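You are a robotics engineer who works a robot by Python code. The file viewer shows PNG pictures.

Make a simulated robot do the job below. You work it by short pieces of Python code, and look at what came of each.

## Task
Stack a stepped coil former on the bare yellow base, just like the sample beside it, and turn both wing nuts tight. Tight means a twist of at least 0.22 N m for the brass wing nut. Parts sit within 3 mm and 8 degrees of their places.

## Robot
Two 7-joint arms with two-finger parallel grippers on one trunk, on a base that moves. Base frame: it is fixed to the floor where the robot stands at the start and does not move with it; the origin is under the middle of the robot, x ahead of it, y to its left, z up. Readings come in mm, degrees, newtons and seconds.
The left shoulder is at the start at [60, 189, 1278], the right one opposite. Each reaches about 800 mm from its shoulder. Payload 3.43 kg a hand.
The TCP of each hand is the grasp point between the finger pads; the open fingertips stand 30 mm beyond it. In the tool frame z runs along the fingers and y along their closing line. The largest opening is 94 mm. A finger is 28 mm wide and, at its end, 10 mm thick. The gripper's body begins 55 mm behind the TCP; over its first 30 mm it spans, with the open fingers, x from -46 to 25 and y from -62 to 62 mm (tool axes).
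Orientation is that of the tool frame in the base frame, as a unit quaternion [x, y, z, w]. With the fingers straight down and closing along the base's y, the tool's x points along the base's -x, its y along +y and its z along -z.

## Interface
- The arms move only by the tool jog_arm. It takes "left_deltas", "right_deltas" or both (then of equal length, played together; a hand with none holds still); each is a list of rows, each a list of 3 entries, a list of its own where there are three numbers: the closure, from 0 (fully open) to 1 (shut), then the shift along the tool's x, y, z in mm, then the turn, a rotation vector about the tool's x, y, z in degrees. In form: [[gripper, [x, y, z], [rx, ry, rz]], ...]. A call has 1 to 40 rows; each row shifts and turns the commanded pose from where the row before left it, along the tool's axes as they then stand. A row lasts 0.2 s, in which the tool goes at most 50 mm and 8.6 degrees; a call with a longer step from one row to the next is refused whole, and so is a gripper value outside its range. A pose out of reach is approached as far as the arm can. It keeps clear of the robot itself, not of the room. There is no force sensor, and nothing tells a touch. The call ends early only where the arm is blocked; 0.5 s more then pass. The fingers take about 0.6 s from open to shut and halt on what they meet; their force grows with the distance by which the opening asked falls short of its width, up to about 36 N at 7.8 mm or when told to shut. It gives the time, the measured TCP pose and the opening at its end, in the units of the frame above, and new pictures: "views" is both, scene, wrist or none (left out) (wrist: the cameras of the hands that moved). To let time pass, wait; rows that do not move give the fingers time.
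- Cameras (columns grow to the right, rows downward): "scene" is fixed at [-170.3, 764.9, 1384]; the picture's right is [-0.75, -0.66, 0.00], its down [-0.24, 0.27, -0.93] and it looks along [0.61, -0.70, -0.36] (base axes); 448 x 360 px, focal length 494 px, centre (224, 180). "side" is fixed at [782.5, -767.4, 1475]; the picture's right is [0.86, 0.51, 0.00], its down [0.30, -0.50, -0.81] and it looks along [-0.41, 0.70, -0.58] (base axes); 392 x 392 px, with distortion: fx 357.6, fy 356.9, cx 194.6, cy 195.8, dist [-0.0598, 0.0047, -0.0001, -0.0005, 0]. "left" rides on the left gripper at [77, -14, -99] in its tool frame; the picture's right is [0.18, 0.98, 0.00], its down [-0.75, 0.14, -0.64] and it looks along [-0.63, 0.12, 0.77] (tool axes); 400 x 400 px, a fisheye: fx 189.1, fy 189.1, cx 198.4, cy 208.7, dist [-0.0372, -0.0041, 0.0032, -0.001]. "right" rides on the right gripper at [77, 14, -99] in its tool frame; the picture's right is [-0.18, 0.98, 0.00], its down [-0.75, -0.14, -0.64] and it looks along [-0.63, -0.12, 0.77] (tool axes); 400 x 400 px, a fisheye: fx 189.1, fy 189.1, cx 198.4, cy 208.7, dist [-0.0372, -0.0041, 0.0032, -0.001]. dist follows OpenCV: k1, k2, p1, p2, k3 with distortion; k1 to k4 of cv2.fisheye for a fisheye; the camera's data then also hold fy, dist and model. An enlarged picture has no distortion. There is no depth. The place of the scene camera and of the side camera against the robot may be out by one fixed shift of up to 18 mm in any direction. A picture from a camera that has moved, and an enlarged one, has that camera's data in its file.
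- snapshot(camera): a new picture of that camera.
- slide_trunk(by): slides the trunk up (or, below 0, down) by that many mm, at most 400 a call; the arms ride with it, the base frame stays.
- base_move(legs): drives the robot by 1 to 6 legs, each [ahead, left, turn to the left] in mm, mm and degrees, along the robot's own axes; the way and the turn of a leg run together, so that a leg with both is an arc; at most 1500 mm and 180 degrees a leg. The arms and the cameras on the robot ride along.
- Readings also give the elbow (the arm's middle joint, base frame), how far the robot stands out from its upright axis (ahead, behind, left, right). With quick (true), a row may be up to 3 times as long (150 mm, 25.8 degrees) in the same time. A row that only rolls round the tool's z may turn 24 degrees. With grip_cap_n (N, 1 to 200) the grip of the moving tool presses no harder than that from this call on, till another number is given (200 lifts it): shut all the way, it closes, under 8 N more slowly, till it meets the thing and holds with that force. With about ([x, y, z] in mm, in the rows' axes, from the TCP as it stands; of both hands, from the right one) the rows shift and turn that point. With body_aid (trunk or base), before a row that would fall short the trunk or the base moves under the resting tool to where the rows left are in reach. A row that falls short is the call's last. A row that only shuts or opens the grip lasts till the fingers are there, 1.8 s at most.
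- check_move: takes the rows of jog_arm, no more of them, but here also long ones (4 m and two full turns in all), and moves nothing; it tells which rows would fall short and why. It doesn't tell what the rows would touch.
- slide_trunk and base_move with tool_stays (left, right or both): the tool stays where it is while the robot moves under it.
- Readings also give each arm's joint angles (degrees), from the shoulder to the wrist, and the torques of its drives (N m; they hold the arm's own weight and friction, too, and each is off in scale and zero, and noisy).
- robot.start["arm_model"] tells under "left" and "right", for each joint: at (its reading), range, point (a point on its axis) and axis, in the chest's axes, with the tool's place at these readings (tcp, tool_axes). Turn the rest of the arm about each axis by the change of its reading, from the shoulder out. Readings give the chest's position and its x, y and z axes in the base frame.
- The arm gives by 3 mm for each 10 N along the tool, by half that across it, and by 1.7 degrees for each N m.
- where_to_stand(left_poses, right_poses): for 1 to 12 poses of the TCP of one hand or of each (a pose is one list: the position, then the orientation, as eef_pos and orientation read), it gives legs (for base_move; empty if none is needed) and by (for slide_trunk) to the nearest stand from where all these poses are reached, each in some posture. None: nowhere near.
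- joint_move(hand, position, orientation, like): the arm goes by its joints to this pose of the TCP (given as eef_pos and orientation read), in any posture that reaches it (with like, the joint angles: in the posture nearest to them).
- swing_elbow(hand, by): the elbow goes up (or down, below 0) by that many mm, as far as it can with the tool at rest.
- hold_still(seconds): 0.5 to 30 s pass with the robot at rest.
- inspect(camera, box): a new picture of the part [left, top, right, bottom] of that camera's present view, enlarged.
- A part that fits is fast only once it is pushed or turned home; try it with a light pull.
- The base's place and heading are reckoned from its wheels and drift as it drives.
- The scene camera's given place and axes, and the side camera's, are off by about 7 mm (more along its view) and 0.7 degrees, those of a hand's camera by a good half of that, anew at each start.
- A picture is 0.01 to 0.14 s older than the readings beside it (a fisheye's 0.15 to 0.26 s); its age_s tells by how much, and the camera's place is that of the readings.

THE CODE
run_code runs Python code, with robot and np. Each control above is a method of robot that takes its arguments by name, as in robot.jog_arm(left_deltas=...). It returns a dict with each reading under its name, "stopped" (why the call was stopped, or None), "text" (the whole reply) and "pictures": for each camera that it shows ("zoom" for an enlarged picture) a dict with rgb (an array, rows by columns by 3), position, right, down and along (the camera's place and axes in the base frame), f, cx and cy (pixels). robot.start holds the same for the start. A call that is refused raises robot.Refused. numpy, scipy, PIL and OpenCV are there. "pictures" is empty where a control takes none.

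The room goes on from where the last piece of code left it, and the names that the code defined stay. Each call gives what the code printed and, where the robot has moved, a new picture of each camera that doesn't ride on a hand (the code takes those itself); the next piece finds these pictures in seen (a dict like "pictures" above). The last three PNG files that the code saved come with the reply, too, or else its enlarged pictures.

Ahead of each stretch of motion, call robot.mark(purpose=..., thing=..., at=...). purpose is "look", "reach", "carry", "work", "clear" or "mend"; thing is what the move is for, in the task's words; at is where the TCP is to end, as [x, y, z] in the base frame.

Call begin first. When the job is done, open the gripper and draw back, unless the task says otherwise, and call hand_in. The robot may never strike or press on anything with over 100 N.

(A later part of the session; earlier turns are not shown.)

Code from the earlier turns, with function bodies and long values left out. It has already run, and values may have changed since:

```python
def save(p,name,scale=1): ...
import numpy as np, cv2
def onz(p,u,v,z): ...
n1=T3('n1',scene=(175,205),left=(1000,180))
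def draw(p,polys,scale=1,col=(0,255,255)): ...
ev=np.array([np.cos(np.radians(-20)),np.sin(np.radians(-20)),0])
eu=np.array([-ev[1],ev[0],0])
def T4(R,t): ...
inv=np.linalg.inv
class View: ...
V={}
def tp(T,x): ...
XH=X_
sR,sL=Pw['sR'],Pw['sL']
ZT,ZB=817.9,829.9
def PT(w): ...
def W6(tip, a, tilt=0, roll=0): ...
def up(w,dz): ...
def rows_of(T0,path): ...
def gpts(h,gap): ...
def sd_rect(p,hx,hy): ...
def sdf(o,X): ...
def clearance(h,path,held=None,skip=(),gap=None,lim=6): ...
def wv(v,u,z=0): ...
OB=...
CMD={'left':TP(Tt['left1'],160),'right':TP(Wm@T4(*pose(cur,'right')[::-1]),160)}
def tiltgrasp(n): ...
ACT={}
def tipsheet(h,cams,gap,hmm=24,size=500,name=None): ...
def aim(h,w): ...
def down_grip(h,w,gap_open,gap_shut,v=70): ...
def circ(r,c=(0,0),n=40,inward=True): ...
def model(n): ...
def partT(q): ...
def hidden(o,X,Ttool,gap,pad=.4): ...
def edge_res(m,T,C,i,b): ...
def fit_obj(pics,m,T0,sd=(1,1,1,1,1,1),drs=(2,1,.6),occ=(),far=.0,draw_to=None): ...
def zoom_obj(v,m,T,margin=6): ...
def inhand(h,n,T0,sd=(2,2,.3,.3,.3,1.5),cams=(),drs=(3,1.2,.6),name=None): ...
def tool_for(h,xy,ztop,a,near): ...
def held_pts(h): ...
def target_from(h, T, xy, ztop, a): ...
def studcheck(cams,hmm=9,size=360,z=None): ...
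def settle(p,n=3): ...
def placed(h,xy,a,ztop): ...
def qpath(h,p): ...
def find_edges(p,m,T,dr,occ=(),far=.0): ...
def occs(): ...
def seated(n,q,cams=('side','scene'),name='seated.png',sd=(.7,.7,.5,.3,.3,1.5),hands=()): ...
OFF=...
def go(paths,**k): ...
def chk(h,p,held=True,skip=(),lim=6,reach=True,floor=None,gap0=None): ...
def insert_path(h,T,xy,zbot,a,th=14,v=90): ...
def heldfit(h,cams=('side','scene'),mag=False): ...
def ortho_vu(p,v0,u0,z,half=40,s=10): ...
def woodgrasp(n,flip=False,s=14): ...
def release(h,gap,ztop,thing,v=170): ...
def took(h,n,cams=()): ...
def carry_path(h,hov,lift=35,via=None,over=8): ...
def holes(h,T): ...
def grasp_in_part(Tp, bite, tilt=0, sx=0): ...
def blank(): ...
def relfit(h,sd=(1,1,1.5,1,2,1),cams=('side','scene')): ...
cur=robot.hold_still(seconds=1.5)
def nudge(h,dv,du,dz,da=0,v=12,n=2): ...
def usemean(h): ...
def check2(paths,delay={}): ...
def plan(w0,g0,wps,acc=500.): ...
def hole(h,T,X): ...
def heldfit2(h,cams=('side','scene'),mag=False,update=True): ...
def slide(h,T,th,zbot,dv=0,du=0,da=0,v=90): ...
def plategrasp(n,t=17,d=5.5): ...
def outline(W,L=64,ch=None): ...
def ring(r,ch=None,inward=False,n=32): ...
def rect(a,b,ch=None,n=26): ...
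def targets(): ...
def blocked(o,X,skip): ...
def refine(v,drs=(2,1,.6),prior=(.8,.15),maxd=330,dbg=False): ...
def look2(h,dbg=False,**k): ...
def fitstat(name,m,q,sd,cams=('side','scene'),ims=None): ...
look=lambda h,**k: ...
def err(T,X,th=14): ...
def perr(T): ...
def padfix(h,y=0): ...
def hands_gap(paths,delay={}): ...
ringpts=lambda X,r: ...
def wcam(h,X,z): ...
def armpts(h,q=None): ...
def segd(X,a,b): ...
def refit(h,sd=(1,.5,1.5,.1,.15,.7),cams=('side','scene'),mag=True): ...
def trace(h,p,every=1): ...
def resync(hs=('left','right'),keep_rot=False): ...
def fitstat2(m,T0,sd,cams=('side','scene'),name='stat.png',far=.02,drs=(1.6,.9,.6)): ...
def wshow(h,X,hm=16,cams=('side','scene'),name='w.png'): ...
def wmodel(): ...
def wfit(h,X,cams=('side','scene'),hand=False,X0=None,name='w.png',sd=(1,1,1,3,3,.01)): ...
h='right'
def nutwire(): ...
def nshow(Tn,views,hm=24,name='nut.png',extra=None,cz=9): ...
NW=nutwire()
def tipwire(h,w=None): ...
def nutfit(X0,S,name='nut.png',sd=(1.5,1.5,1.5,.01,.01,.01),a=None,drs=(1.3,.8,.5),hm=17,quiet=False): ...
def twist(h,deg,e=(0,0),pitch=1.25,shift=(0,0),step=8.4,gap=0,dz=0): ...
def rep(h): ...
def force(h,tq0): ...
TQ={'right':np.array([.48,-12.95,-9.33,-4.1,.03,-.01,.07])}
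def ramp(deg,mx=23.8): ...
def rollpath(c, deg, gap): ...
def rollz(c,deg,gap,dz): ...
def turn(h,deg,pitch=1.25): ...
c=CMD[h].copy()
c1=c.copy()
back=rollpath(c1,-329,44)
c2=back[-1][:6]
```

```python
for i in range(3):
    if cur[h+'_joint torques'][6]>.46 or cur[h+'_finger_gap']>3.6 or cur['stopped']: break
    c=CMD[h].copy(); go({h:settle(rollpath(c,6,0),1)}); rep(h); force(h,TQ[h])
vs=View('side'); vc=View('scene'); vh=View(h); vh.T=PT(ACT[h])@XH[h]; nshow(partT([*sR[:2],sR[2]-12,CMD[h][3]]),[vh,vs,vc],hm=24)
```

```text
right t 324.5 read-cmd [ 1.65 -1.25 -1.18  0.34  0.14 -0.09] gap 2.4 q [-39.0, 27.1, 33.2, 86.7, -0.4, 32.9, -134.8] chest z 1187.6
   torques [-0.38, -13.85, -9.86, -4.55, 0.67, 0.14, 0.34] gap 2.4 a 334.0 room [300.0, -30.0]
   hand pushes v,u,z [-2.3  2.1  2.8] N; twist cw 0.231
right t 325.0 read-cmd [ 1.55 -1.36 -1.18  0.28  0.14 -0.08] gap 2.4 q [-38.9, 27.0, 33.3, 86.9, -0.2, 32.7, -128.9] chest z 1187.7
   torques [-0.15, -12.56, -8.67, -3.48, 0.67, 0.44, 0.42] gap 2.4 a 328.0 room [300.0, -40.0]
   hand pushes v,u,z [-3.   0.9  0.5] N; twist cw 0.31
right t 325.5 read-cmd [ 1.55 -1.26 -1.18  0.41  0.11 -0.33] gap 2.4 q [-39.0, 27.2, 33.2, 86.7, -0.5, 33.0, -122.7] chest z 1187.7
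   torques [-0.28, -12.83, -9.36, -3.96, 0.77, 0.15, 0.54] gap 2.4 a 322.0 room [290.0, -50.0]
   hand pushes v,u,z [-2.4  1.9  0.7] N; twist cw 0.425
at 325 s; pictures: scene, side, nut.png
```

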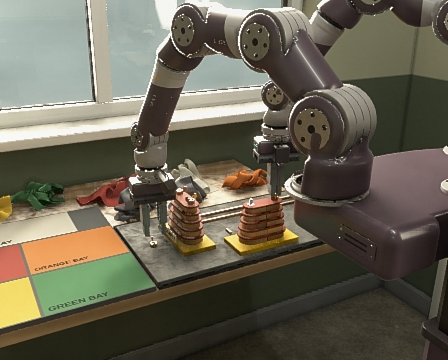

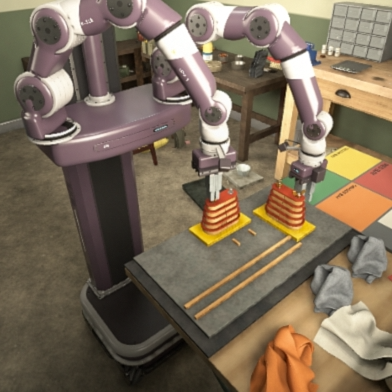

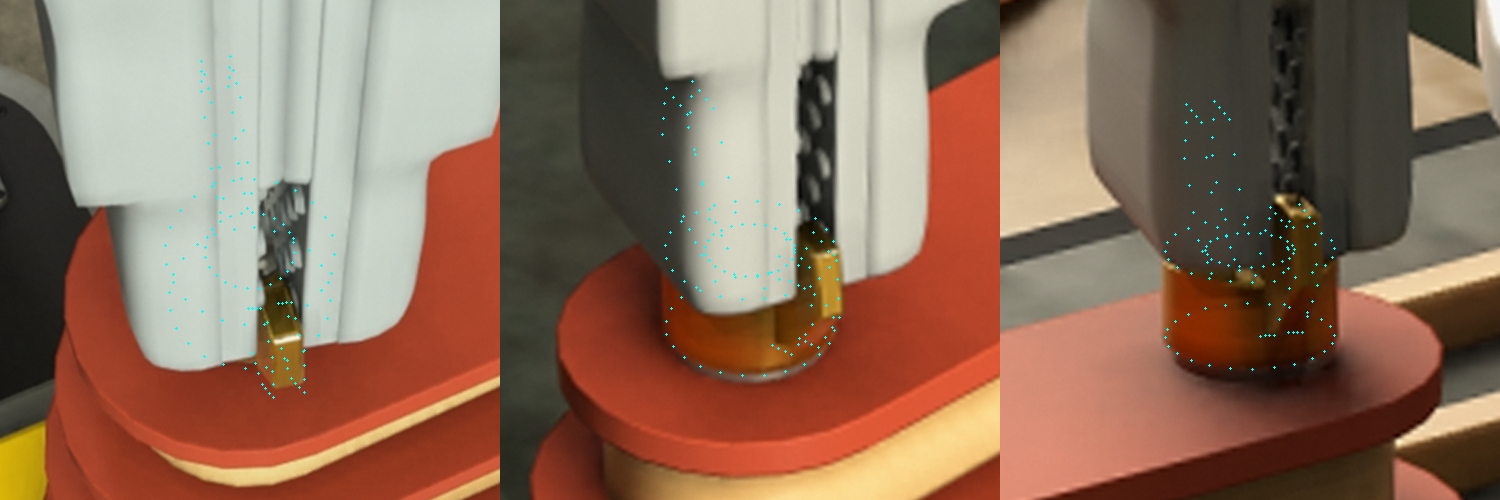

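```python
h='left'; look(h); vs=View('side'); vc=View('scene')
q=V[h].crop(np.r_[n1[:2],ZT+9],24,600); q1=q
ct=np.r_[n1[:2],ZT+20]; q2=vc.crop(ct,28,600); q2['rgb']=draw(q2,[tp(partT([*n1[:2],ZT,-27]),NW)],col=(0,255,0))
save(np.hstack([draw(q,[tp(partT([*n1[:2],ZT,-27]),NW)]),draw(q2,[tipwire(h)])]),'a.png')
```

```text
left refined [-0.15  0.15 -0.17 -0.01 -0.02 -0.01] stop:6/0.08
left actual [614.28 104.6  883.08 152.77  -0.03   0.23] act-cmd [-3.04 -1.13  1.68 -0.23 -0.03  0.23] holes 0
at 325 s; pictures: a.png
```

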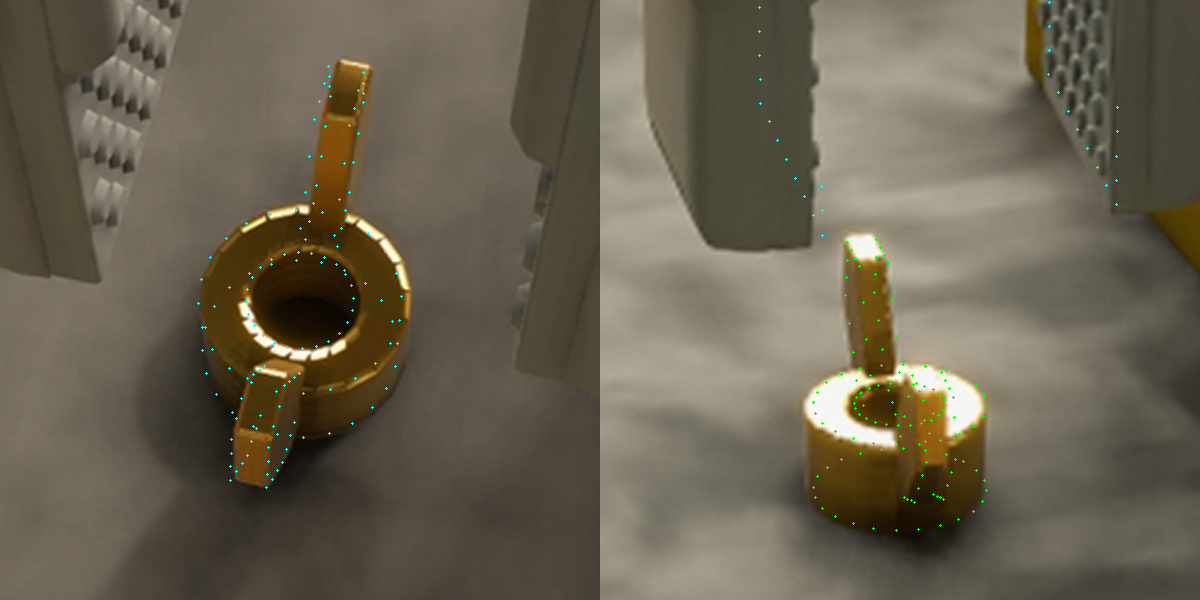

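```python
C1=onz(q1,305,298,ZT+9.75); tipT=C1.copy(); tipT[2]=ZT+13.3
g=W6(tipT,*ACT[h][3:]); d=ACT[h]-g; print(d[:3]@ev,d[:3]@eu,d[2])
c=aim(h,g); c[:2]=CMD[h][:2]+.8*(c-CMD[h])[:2]
pL=plan(CMD[h],26,[(up(c,10),18,40,3),(c,14,25,0)]); chk(h,pL,held=False,lim=9,reach=False)
OB['nR']=('stad',sR.copy(),0,(35,0),920,939.5)
c0=CMD['right'].copy(); top=c0.copy(); top[2]=1000; end=np.r_[wv(-30,-270,1030),300,0,0]
pR=np.vstack([np.r_[c0,24],np.r_[c0,24],plan(c0,24,[(top,24,120,18),(end,50,190,0)])]); chk('right',pR,held=False,lim=9,skip=('nR',))
print(hands_gap({'left':pL,'right':pR}))
robot.mark(purpose='reach',thing='second brass wing nut (left hand); right hand draws back',at=list(np.round(g[:3])))
go({'left':settle(pL,3),'right':pR},grip_cap_n=200)
vh=View(h); vh.T=PT(ACT[h])@XH[h]; vs=View('side'); vc=View('scene')
ct=np.r_[n1[:2],ZT+12]; ims=[]
for v,Xn_ in ((vh,C1+[0,0,0]),(vc,n1)):
    q=v.crop(ct,26,600); q['rgb']=draw(q,[tp(partT([*Xn_[:2],ZT+(.75 if v is vh else 0),-27]),NW)],col=(0,255,0)); ims.append(draw(q,[tipwire(h)]))
save(np.hstack(ims),'a.png'); nshow(partT([*sR[:2],sR[2]-12,322]),[vs,vc],hm=24)
```

```text
-0.8737433216686358 -2.8765868372535324 21.88081902004285
left 4 rows; near: {'n1': (-2.6, 4.0)}
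right 12 rows; near: {'sR': (7.9, 0.0)}
[185, 186, 187, 187, 190, 207, 238, 274, 310, 346, 383, 412, 421]
left t 329.1 read-cmd [-1.16  0.61 -1.12 -0.21  0.03 -0.11] gap 13.6 q [18.8, 48.5, 30.3, 73.9, -0.1, 27.1, -26.2] chest z 1187.3
right t 329.1 read-cmd [-0.86  0.82 -0.8  -0.19  0.    0.  ] gap 50.1 q [-3.4, -0.6, 37.1, 114.4, 0.0, 29.0, -136.1] chest z 1187.3
at 329 s; pictures: scene, side, a.png, nut.png
```

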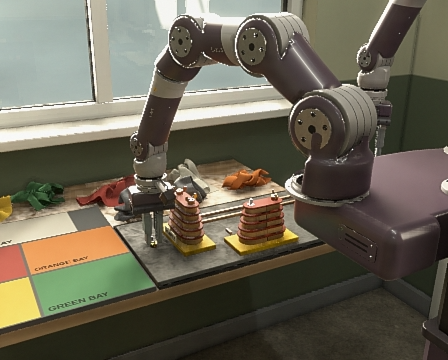

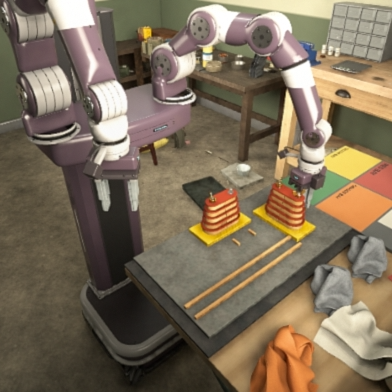

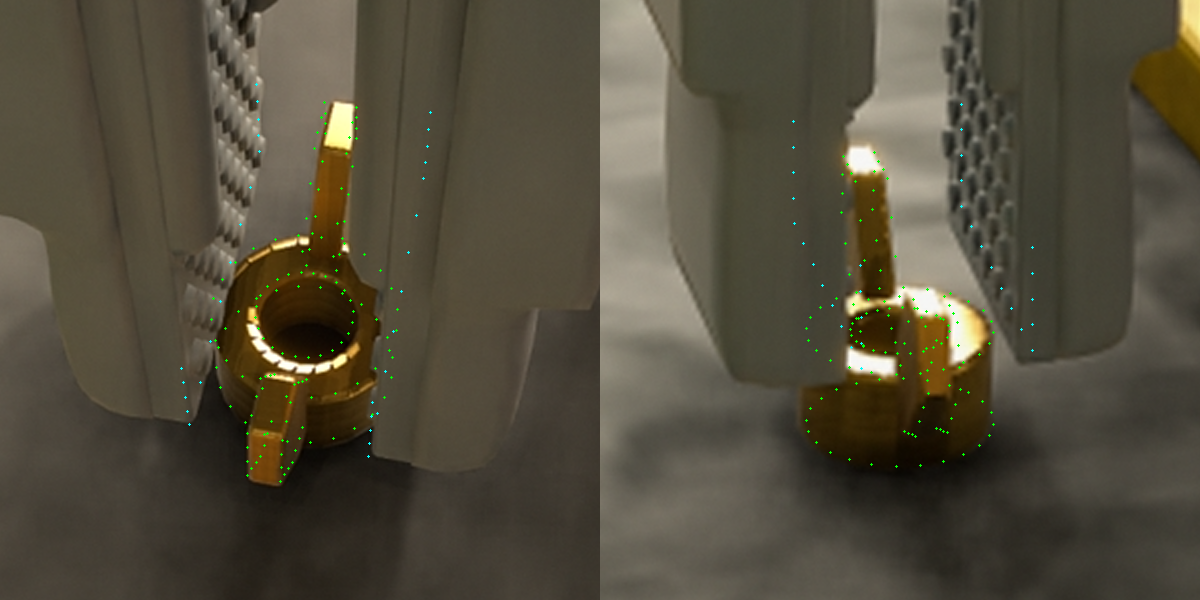

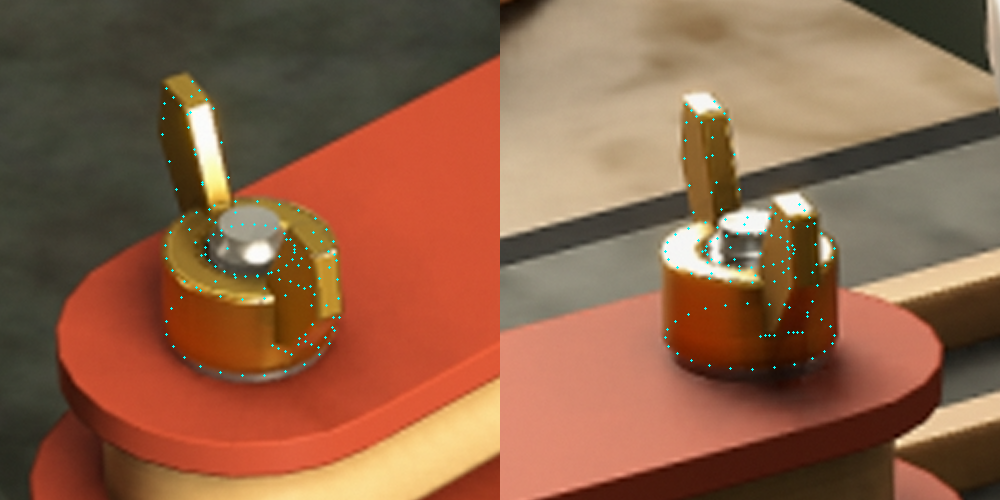

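```python
c=CMD[h].copy(); go({h:np.array([np.r_[c,7],np.r_[c,0],np.r_[c,0]])},grip_cap_n=200); OB.pop('n1')
OFF[h][2]-=1.2; ACT[h]=CMD[h]+OFF[h]
NH=T4(np.diag([1.,-1,-1]),[0,0,30+12.1])
vh=View(h); vh.T=PT(ACT[h])@XH[h]; nshow(PT(ACT[h])@NH,[vh,View('scene')],extra=tipwire(h))
w=W6(np.r_[sL[:2],sR[2]+6+12.1],308); tgt=w-np.array([-1.2,.5,1.2,0,0,0])
c0=CMD[h].copy(); a=c0.copy(); a[2]=tgt[2]+22; a[3]+=35; b=up(tgt,12); b[3]-=3
p=plan(c0,0,[(up(c0,15),0,70,8),(a,0,200,35),(b,0,205,8),(tgt,0,60,0)])
trace(h,p,4); print(clearance(h,np.vstack([np.r_[CMD[h],0],p]),tp(NH,NW),(),3,25)); print(robot.check_move(left_deltas=rows_of(PT(CMD[h]),p))['text']); print(hands_gap({h:p}))
```

```text
left t 330.3 read-cmd [-1.35  0.31 -1.32 -0.21  0.11  0.03] gap 1.7 q [18.7, 48.6, 30.3, 73.8, 0.0, 27.3, -26.2] chest z 1187.3
0 [869. 153.   0.] [ 19.  47.  30.  74.  -0.  28. -26.]
4 [957. 176.   0.] [19. 35. 27. 81. -0. 37. -3.]
8 [1001.  201.    0.] [16. 27. 27. 86. -0. 39. 25.]
12 [998. 234.   0.] [ 9. 21. 31. 95. -0. 34. 64.]
16 [995. 267.   0.] [  1.  16.  33. 101.  -0.  30. 106.]
20 [992. 299.   0.] [ -9.  12.  35. 106.  -0.  26. 148.]
23 [980. 308.   0.] [-11.  13.  37. 106.  -0.  24. 159.]
{'tray': (11.6, 0.0), 'sna': (20.5, 2.25), 'snb': (17.2, 1.25), 's3': (17.3, 0.0), 's4': (14.8, 0.75), 'held-tray': (-0.5, 0.0), 'held-sna': (13.4, 14.75), 'held-sL': (5.5, 24.0), 'sL': (16.9, 24.0), 'held-p5': (17.7, 24.0), 'held-E': (21.7, 24.0)}
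every row is in reach
[421, 420, 418, 413, 408, 393, 381, 369, 355, 336, 317, 301, 286, 271, 258, 247, 239, 232, 227, 225, 212, 199, 192, 191, 192]
at 330 s; pictures: scene, side, nut.png
```

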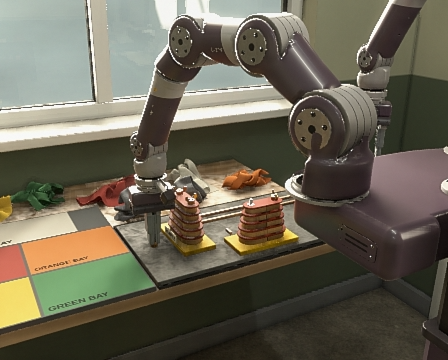

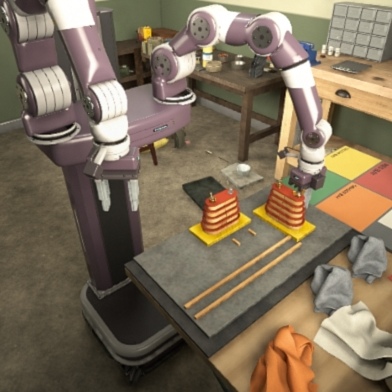

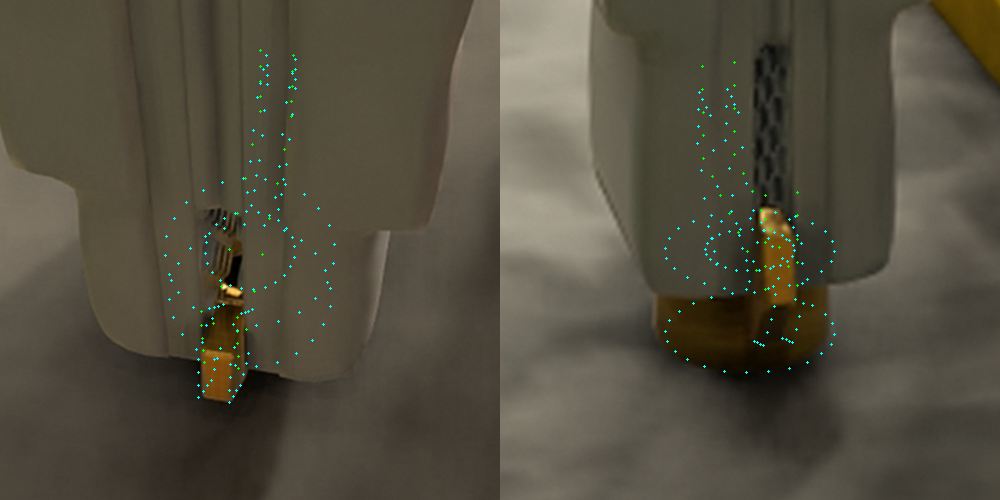

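```python
robot.mark(purpose='carry',thing='second brass wing nut',at=list(np.round(w[:3])))
go({h:settle(p,3)}); look(h); rep(h)
Xn=nutfit(tp(PT(ACT[h])@NH,[0,0,0]),sL); print(tp(inv(PT(ACT[h])),Xn))
```

```text
left t 335.8 read-cmd [-1.74  1.12  1.14 -0.35  0.41 -0.05] gap 1.7 q [-10.6, 12.9, 36.6, 106.6, 0.5, 23.6, 157.6] chest z 1188.0
left refined [ 0.82 -0.26 -0.64  0.01  0.02  0.05] base:24/0.07 sL:5/0.35 top:17/0.10 stop:14/0.09
left actual [457.09 -49.62 981.88 307.71   0.36  -0.08] act-cmd [-1.36 -0.45  2.22 -0.29  0.36 -0.08] holes 0
   torques [0.23, -8.92, -8.21, -3.07, -0.02, 0.02, 0.0] gap 1.7 a 308.0 room [330.0, -10.0]
fit shift [-0.72  0.64 -0.35 -0.    0.  ] [(34, 0.03), (24, 0.04)] | nut bottom - stud v,u,z [-0.53 -0.78  6.67]
[-0.95  0.18 42.44]
at 336 s; pictures: scene, side, nut.png
```

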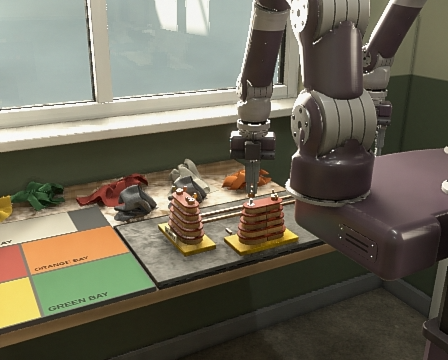

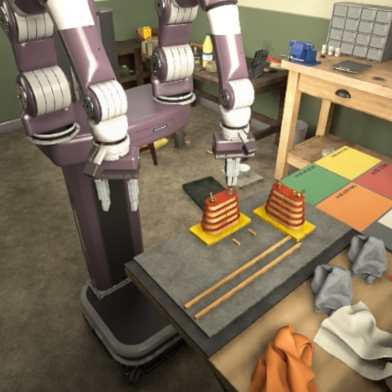

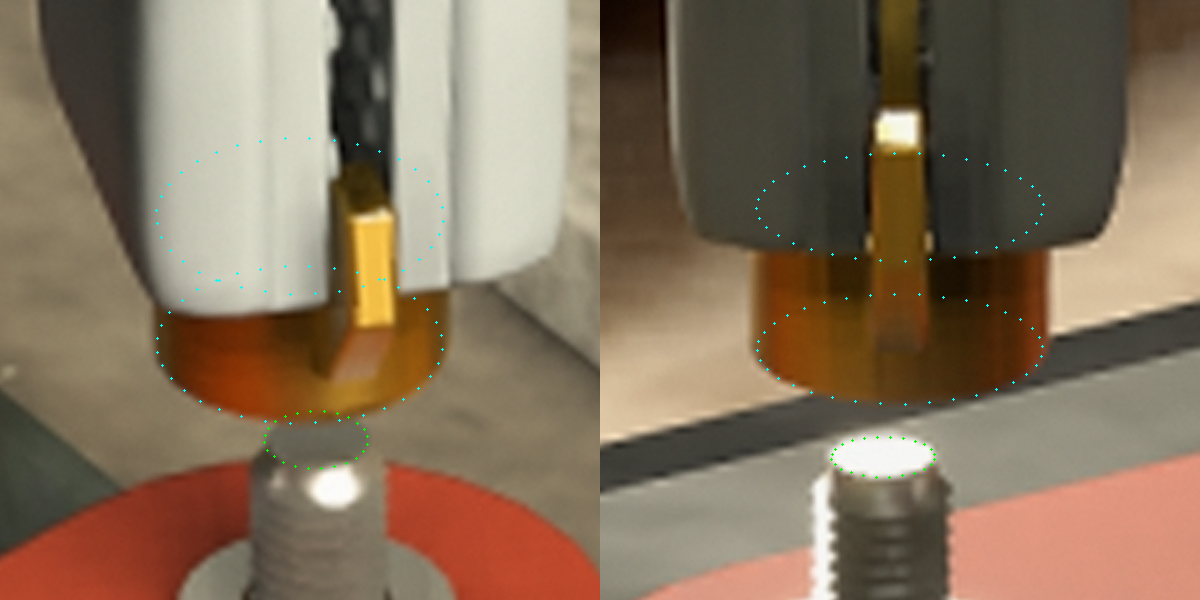

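```python
TQ[h]=np.array(cur[h+'_joint torques'])
nudge(h,.35,.5,-5.2,n=3); rep(h); TQ[h]=(TQ[h]+np.array(cur[h+'_joint torques']))/2; Xn=nutfit(Xn+.4*ev+.6*eu+[0,0,-5.2],sL)
```

```text
left t 337.1 read-cmd [ 0.86  0.19  1.14 -0.35  0.41 -0.05] gap 1.7 q [-10.3, 13.7, 37.0, 106.2, 0.5, 22.8, 157.2] chest z 1188.0
   torques [-0.06, -9.45, -8.05, -2.67, 0.01, -0.05, 0.01] gap 1.7 a 308.0 room [330.0, -10.0]
fit shift [ 1.09  0.47 -0.35 -0.    0.  ] [(33, 0.05), (24, 0.05)] | nut bottom - stud v,u,z [0.74 0.64 1.12]
at 337 s; pictures: scene, side, nut.png
```

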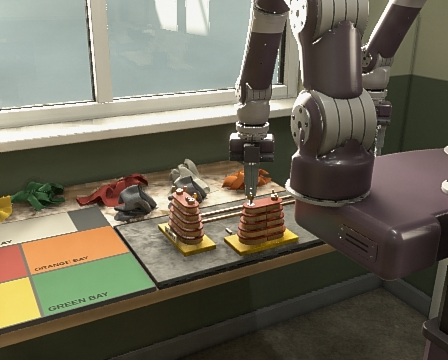

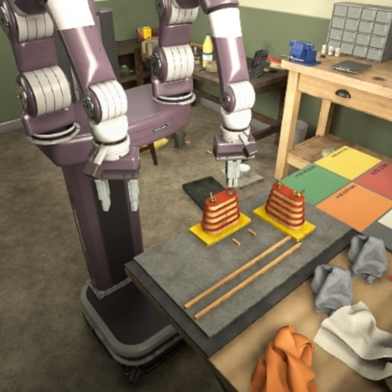

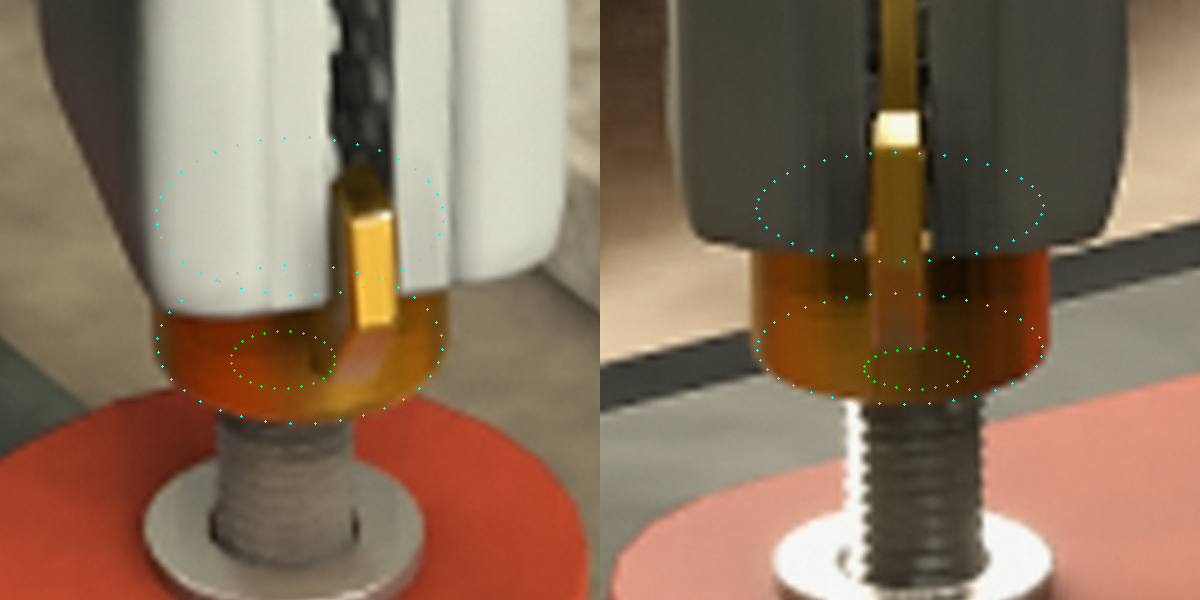

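```python
robot.mark(purpose='work',thing='second brass wing nut',at=list(np.round(ACT[h][:3]-[0,0,9])))
c=CMD[h].copy(); c[:3]+=-.55*ev-.5*eu
go({h:settle(plan(CMD[h],0,[(up(c,-.3),0,5,.2),(up(c,-4.6),0,8,0)]),2)}); rep(h); force(h,TQ[h]); Xn=nutfit(sL+[0,0,-3.3],sL)
d=Xn-sL
if d[2]<-2.4 and np.hypot(*d[:2])<.9:
    nudge(h,-.5*d@ev,-.5*d@eu,-7.5-d[2],v=8,n=2); rep(h); force(h,TQ[h]); Xn=nutfit(sL+[0,0,-6.9],sL)
```

```text
left t 338.6 read-cmd [ 0.24  1.66  1.74 -0.35  0.41 -0.05] gap 1.7 q [-10.5, 14.3, 37.4, 105.9, 0.5, 22.1, 157.3] chest z 1188.0
   torques [-0.12, -9.61, -7.88, -2.76, -0.02, -0.06, 0.07] gap 1.7 a 308.0 room [330.0, -10.0]
   hand pushes v,u,z [-0.3 -0.2  0.2] N; twist cw -0.055
fit shift [ 0.61 -0.2  -0.4  -0.   -0.  ] [(34, 0.06), (24, 0.04)] | nut bottom - stud v,u,z [ 0.64  0.01 -3.7 ]
left t 339.9 read-cmd [-0.85  0.56  1.84 -0.4   0.26 -0.  ] gap 1.7 q [-10.6, 14.8, 37.6, 105.7, 0.2, 21.7, 157.7] chest z 1188.0
   torques [-0.54, -9.06, -7.22, -2.29, 0.14, -0.14, 0.01] gap 1.7 a 308.0 room [330.0, -10.0]
   hand pushes v,u,z [-0.8 -1.7 -2.1] N; twist cw -0.003
fit shift [ 0.24 -0.01 -0.02 -0.    0.  ] [(34, 0.05), (25, 0.07)] | nut bottom - stud v,u,z [ 0.23  0.07 -6.92]
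at 340 s; pictures: scene, side, nut.png
```

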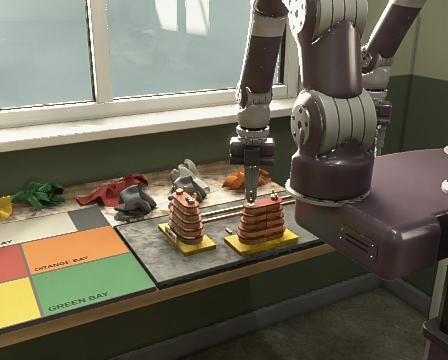

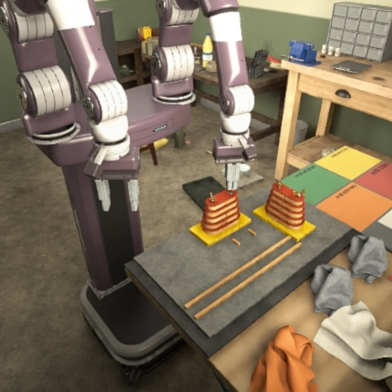

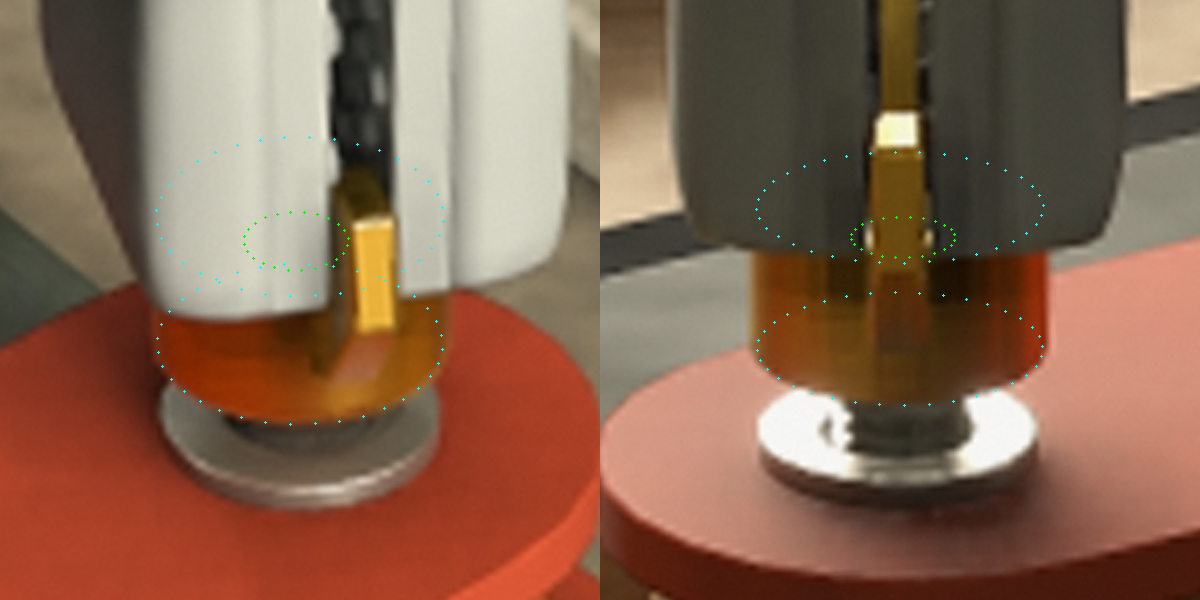

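```python
def twist2(h,deg,e=(0,0),dz=0,mx=23.8,gap=0):
    c=CMD[h].copy(); P=tp(PT(c),[e[0],e[1],0]); out=[]
    for s in np.cumsum(ramp(deg,mx)):
        w=c.copy(); w[3]-=s; w[:3]=0; w[:3]=P-tp(PT(w),[e[0],e[1],0])+[0,0,dz*s/deg]; out.append(np.r_[w,gap])
    return np.array(out)
eL=(-.4,0)
try: go({h:settle(twist2(h,322,eL,-1.2,15),2)})
except robot.Refused as e:
    print(e); go({h:settle(twist(h,322,eL),2)})
rep(h); force(h,TQ[h]); Xn=nutfit(sL+[0,0,-8],sL)
```

```text
left t 345.0 read-cmd [-0.79  0.44  0.04 -0.26  0.11  0.01] gap 1.7 q [-10.7, 14.8, 38.0, 105.3, -0.2, 21.8, -163.7] chest z 1188.0
   torques [-0.77, -8.52, -6.98, -2.13, 0.1, 0.06, 0.04] gap 1.7 a -14.0 room [0.0, -330.0]
   hand pushes v,u,z [-1.1 -1.9 -2.5] N; twist cw -0.022
fit shift [ 0.15 -0.13 -0.04 -0.    0.  ] [(32, 0.03), (26, 0.09)] | nut bottom - stud v,u,z [ 0.18 -0.07 -8.04]
at 345 s; pictures: scene, side, nut.png
```

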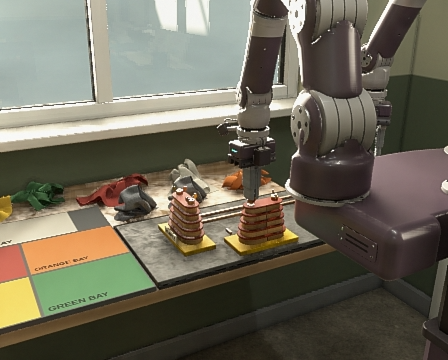

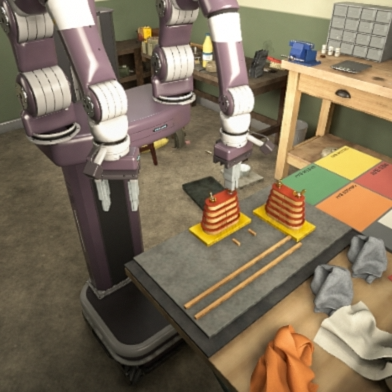

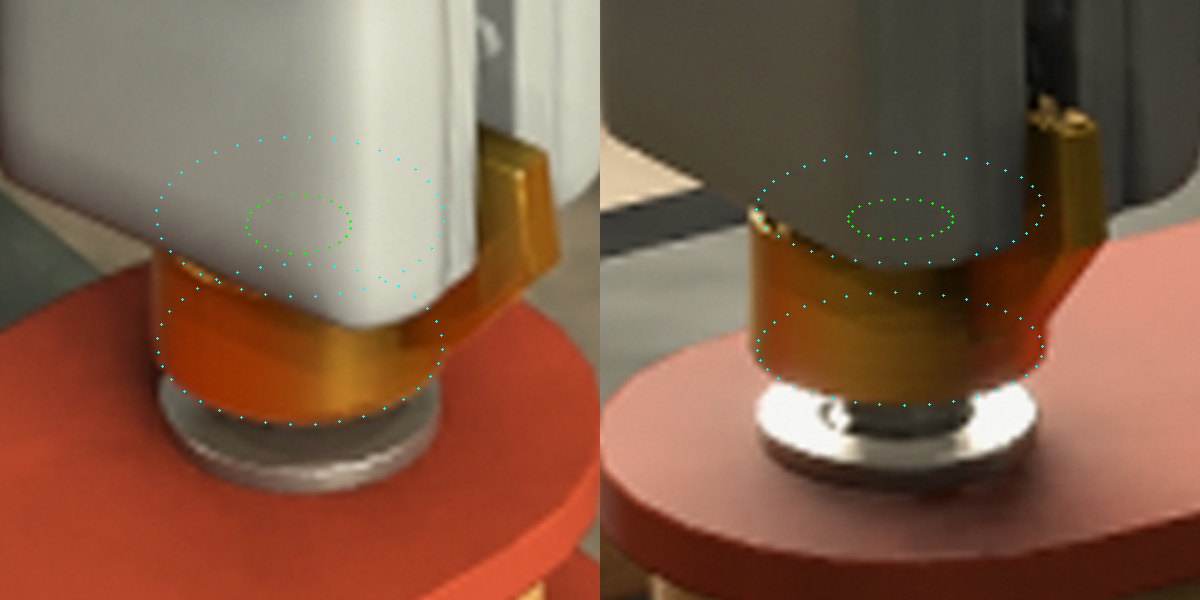

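```python
c=CMD[h].copy(); c1=c.copy(); c1[:3]=tp(PT(c),[*eL,0])+.15*ev+.25*eu+[0,0,.4]
go({h:settle(np.vstack([np.r_[c,44],rollpath(c1,-329,44)]),2)}); rep(h); look(h); d=ACT[h][:3]-sL; print('TCP-stud',d@ev,d@eu,'tips z',ACT[h][2]-30); TQ[h]=np.array(cur[h+'_joint torques'])
vs=View('side'); vc=View('scene'); nshow(partT([*sL[:2],sL[2]-8.04,-14]),[V[h],vs,vc],hm=30,extra=tipwire(h))
```

```text
left t 349.2 read-cmd [-0.93 -0.74  0.34  0.09  0.    0.  ] gap 44.2 q [-10.7, 15.4, 37.3, 105.9, 0.3, 21.4, 165.2] chest z 1188.0
   torques [0.46, -9.85, -8.14, -2.33, 0.0, 0.0, -0.02] gap 44.2 a 315.0 room [330.0, 0.0]
left refined [ 0.58  0.51  0.3  -0.06 -0.05 -0.09] base:20/0.10 sL:32/0.04 top:24/0.18 stop:9/0.06
left actual [456.22 -49.89 966.55 315.16  -0.04  -0.04] act-cmd [-1.72 -1.39  1.3   0.16 -0.04 -0.04] holes 0
TCP-stud -0.5494959013872559 -1.495131524730643 tips z 936.5525252630899
at 349 s; pictures: scene, side, nut.png
```

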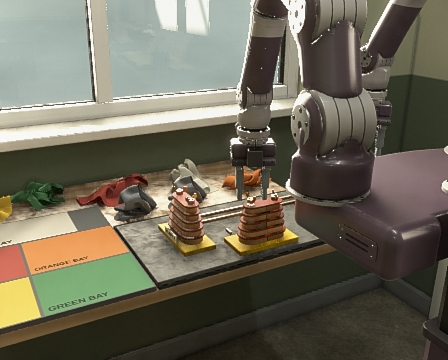

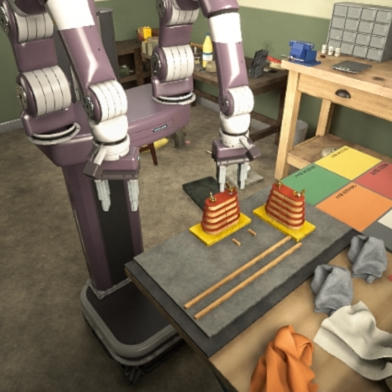

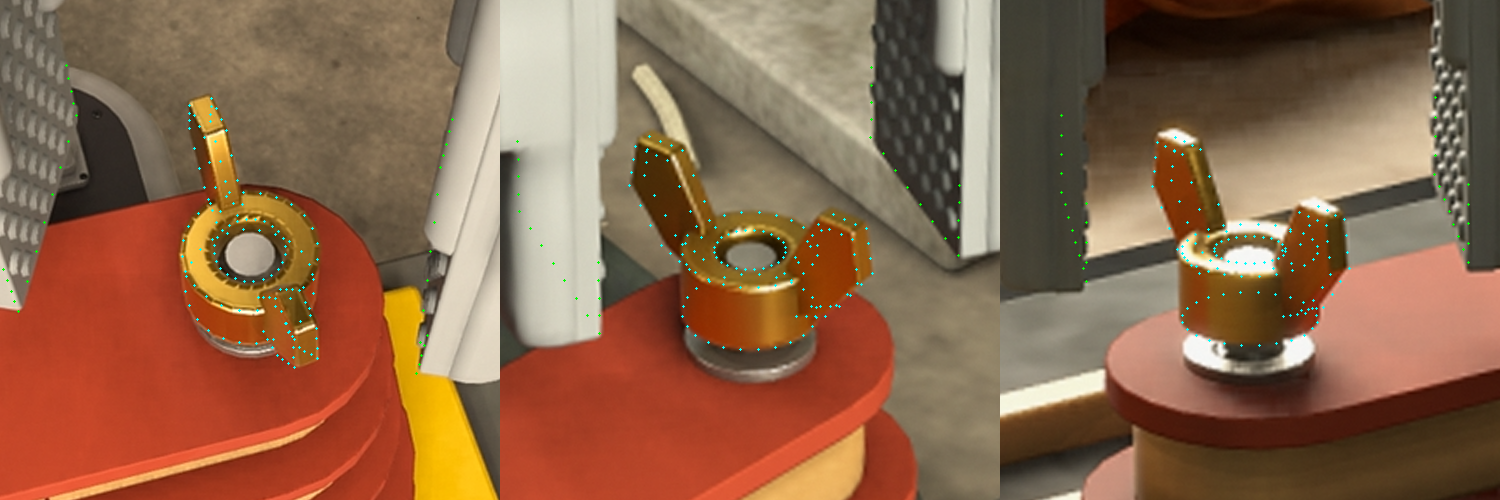

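```python
c=CMD[h].copy(); c[:3]+=.45*ev+1.15*eu+[0,0,.3]
pre=np.array([np.r_[c,36],np.r_[c,24],np.r_[c,12],np.r_[c,0]])
go({h:settle(np.vstack([pre,rollz(c,329,0,-1.1)]),1)},grip_cap_n=200); rep(h); F=force(h,TQ[h]); Xn=nutfit(sL+[0,0,-9.3],sL,name='a.png')
assert abs(Xn[2]-sL[2]+9.3)<.35 and not cur['stopped']
c=CMD[h].copy(); c1=c.copy(); c1[:2]-=np.clip(F[:2]*.1,-.5,.5)
back=rollpath(c1,-329,44); c2=back[-1][:6]
go({h:np.vstack([np.r_[c,44],back,np.r_[c2,30],np.r_[c2,14],np.r_[c2,0]])})
go({h:settle(rollz(c2,329,0,-.9),1)}); rep(h); F=force(h,TQ[h]); Xn=nutfit(sL+[0,0,-10.55],sL)
```

```text
left t 354.1 read-cmd [-1.84 -1.57  1.34 -0.14 -0.1  -0.13] gap 2.1 q [-10.5, 15.1, 37.9, 105.4, 0.3, 21.7, -164.2] chest z 1187.9
   torques [0.48, -9.7, -8.1, -2.88, -0.13, -0.16, 0.01] gap 2.1 a -14.0 room [0.0, -330.0]
   hand pushes v,u,z [ 1.2  0.4 -1.2] N; twist cw -0.018
fit shift [ 0.13 -0.03  0.01 -0.    0.  ] [(34, 0.05), (23, 0.05)] | nut bottom - stud v,u,z [ 0.13  0.02 -9.29]
left t 359.5 read-cmd [-1.02 -0.47 -0.26 -0.32 -0.02 -0.26] gap 2.1 q [-10.2, 15.8, 37.1, 106.0, 0.9, 21.2, 163.8] chest z 1188.0
left t 363.2 read-cmd [-0.71 -1.87  0.24 -0.03 -0.23 -0.03] gap 2.1 q [-10.6, 15.8, 37.3, 105.8, 0.1, 21.1, -163.9] chest z 1188.0
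   torques [0.55, -9.01, -7.39, -2.49, -0.14, -0.1, -0.04] gap 2.1 a -14.0 room [0.0, -330.0]
   hand pushes v,u,z [ 1.   0.5 -3.2] N; twist cw 0.027
fit shift [ 0.35 -0.24 -0.32  0.   -0.  ] [(30, 0.04), (23, 0.09)] | nut bottom - stud v,u,z [  0.41  -0.11 -10.87]
at 363 s; pictures: scene, side, a.png, nut.png
```

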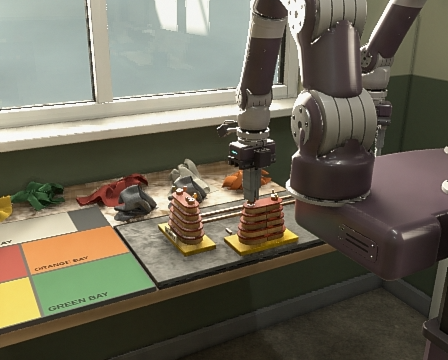

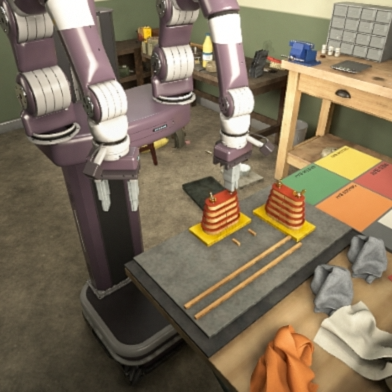

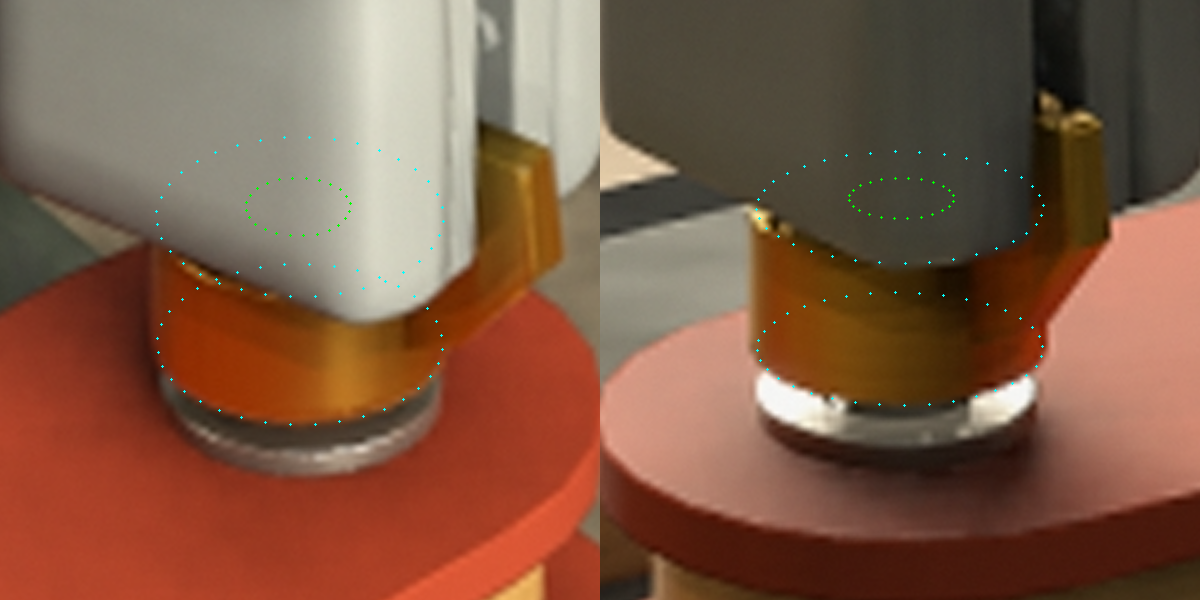

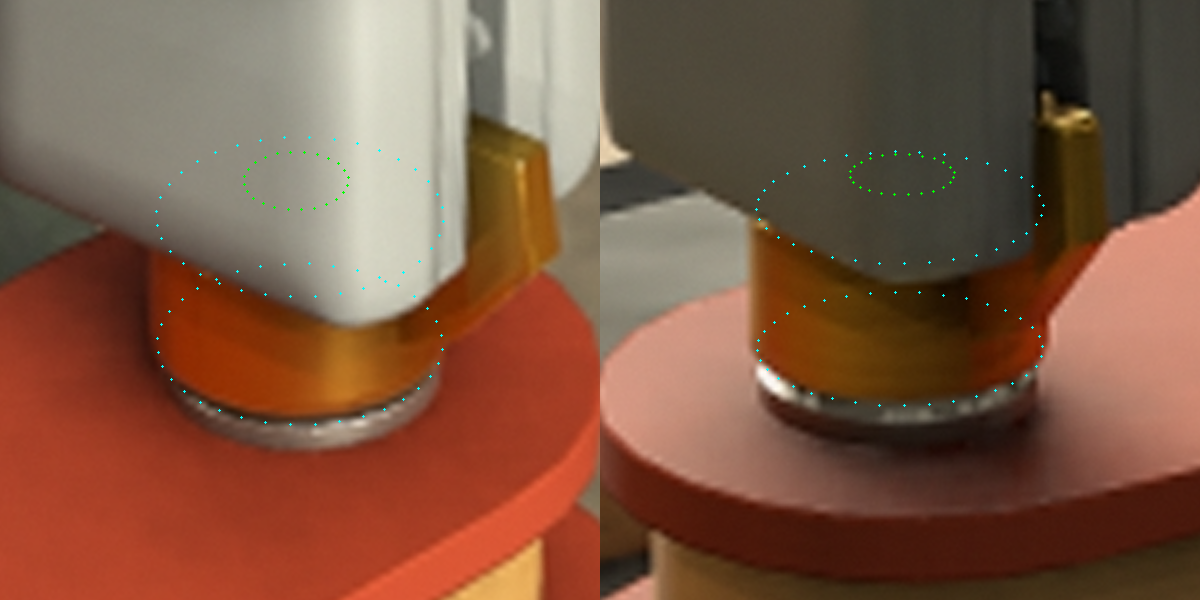

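```python
c=CMD[h].copy(); c1=c.copy(); c1[:3]+=-.1*ev+[0,0,1.7]
go({h:settle(np.vstack([np.r_[c,44],rollpath(c1,-329,44)]),2)}); rep(h); look(h); d=ACT[h][:3]-sL; print('TCP-stud',d@ev,d@eu,'tips z',ACT[h][2]-30); TQ[h]=(TQ[h]+np.array(cur[h+'_joint torques']))/2
vs=View('side'); vc=View('scene'); nshow(partT([*sL[:2],sL[2]-10.55,-14]),[V[h],vs,vc],hm=30,extra=tipwire(h))
```

```text
left t 367.4 read-cmd [ 0.68 -1.   -1.06 -0.21  0.03 -0.36] gap 43.8 q [-10.4, 16.2, 36.4, 106.0, 0.7, 21.3, 164.2] chest z 1188.0
   torques [-0.3, -9.76, -7.77, -2.56, -0.07, -0.06, -0.04] gap 43.8 a 315.0 room [330.0, 0.0]
left refined [ 0.19  1.14  0.44 -0.05 -0.   -0.1 ] base:19/0.13 sL:30/0.04 top:22/0.14 stop:9/0.09
left actual [458.01 -49.14 965.9  314.89  -0.05  -0.26] act-cmd [-0.53 -1.61  0.64 -0.11 -0.05 -0.26] holes 0
TCP-stud 0.87149794195379 -0.1859797765926637 tips z 935.8962569597991
at 367 s; pictures: scene, side, nut.png
```

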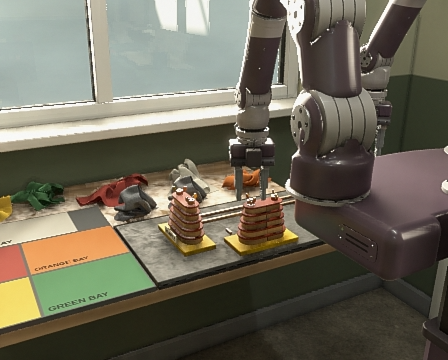

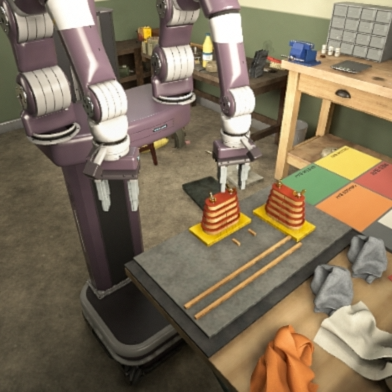

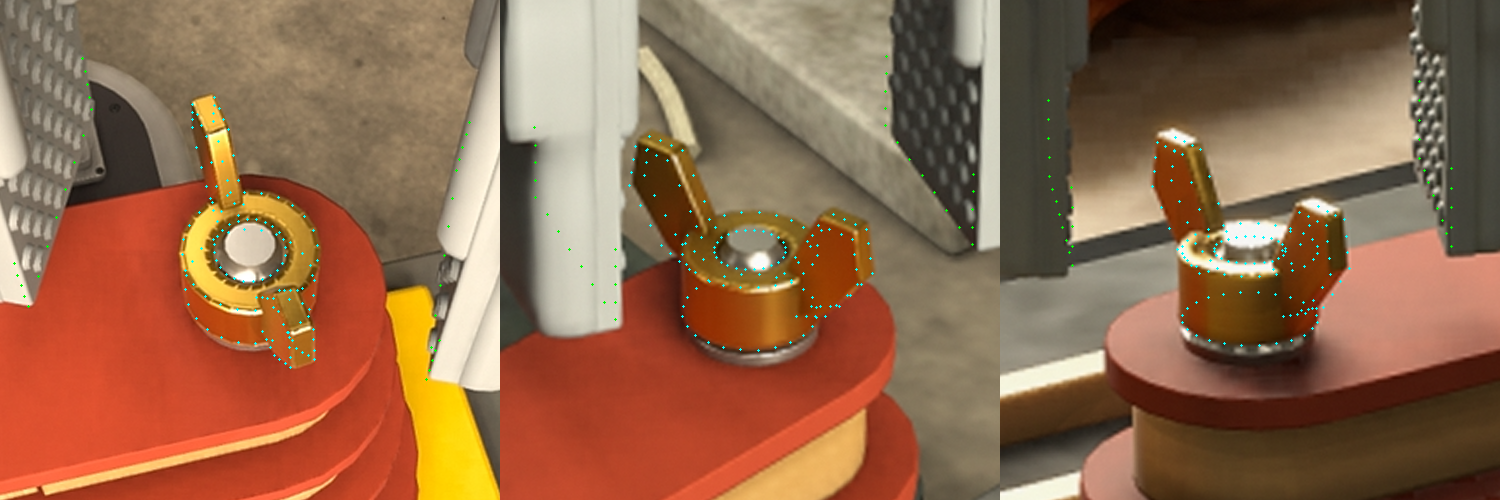

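```python
c=CMD[h].copy(); c[:3]+=-.5*ev
go({h:np.vstack([np.r_[c,30],np.r_[c,14],np.r_[c,0],np.r_[c,0],rollz(c,255,0,-.7)])},grip_cap_n=18); rep(h); force(h,TQ[h])
tight=lambda lim: -cur[h+'_joint torques'][6]>lim or cur[h+'_finger_gap']>3.3 or cur['stopped']
for i in range(2):
    if tight(.14): break
    turn(h,37,pitch=.8)
Xn=nutfit(sL+[0,0,-11.8],sL,drs=(.6,.5))
```

```text
left t 372.9 read-cmd [-1.65 -1.08  0.64 -0.55 -0.26  0.01] gap 2.6 q [-10.5, 15.8, 37.1, 106.1, 0.7, 20.9, -90.9] chest z 1187.4
   torques [0.4, -8.86, -7.04, -1.85, -0.1, 0.53, -0.05] gap 2.6 a 60.0 room [80.0, -260.0]
   hand pushes v,u,z [-1.2  1.1 -0.7] N; twist cw 0.017
left t 373.6 read-cmd [-1.85 -0.78  0.63 -0.29 -0.27 -0.18] gap 2.6 q [-10.5, 15.8, 37.2, 105.9, 0.6, 21.1, -127.7] chest z 1187.7
   torques [0.26, -8.95, -7.88, -2.39, -0.05, 0.29, 0.02] gap 2.6 a 23.0 room [40.0, -300.0]
   hand pushes v,u,z [-0.2  0.5 -0.3] N; twist cw -0.047
left t 374.6 read-cmd [-0.75 -1.18 -0.79 -0.37  0.01 -0.11] gap 2.6 q [-10.5, 15.5, 37.5, 106.1, 0.4, 20.8, -164.7] chest z 1188.0
   torques [0.36, -9.89, -7.97, -1.57, -0.12, 0.4, -0.03] gap 2.6 a -14.0 room [0.0, -330.0]
   hand pushes v,u,z [-1.9  1.3  2.3] N; twist cw 0.001
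fit shift [0.07 0.28 0.06 0.   0.  ] [(33, 0.05), (24, 0.1)] | nut bottom - stud v,u,z [ -0.03   0.29 -11.74]
at 375 s; pictures: scene, side, nut.png
```

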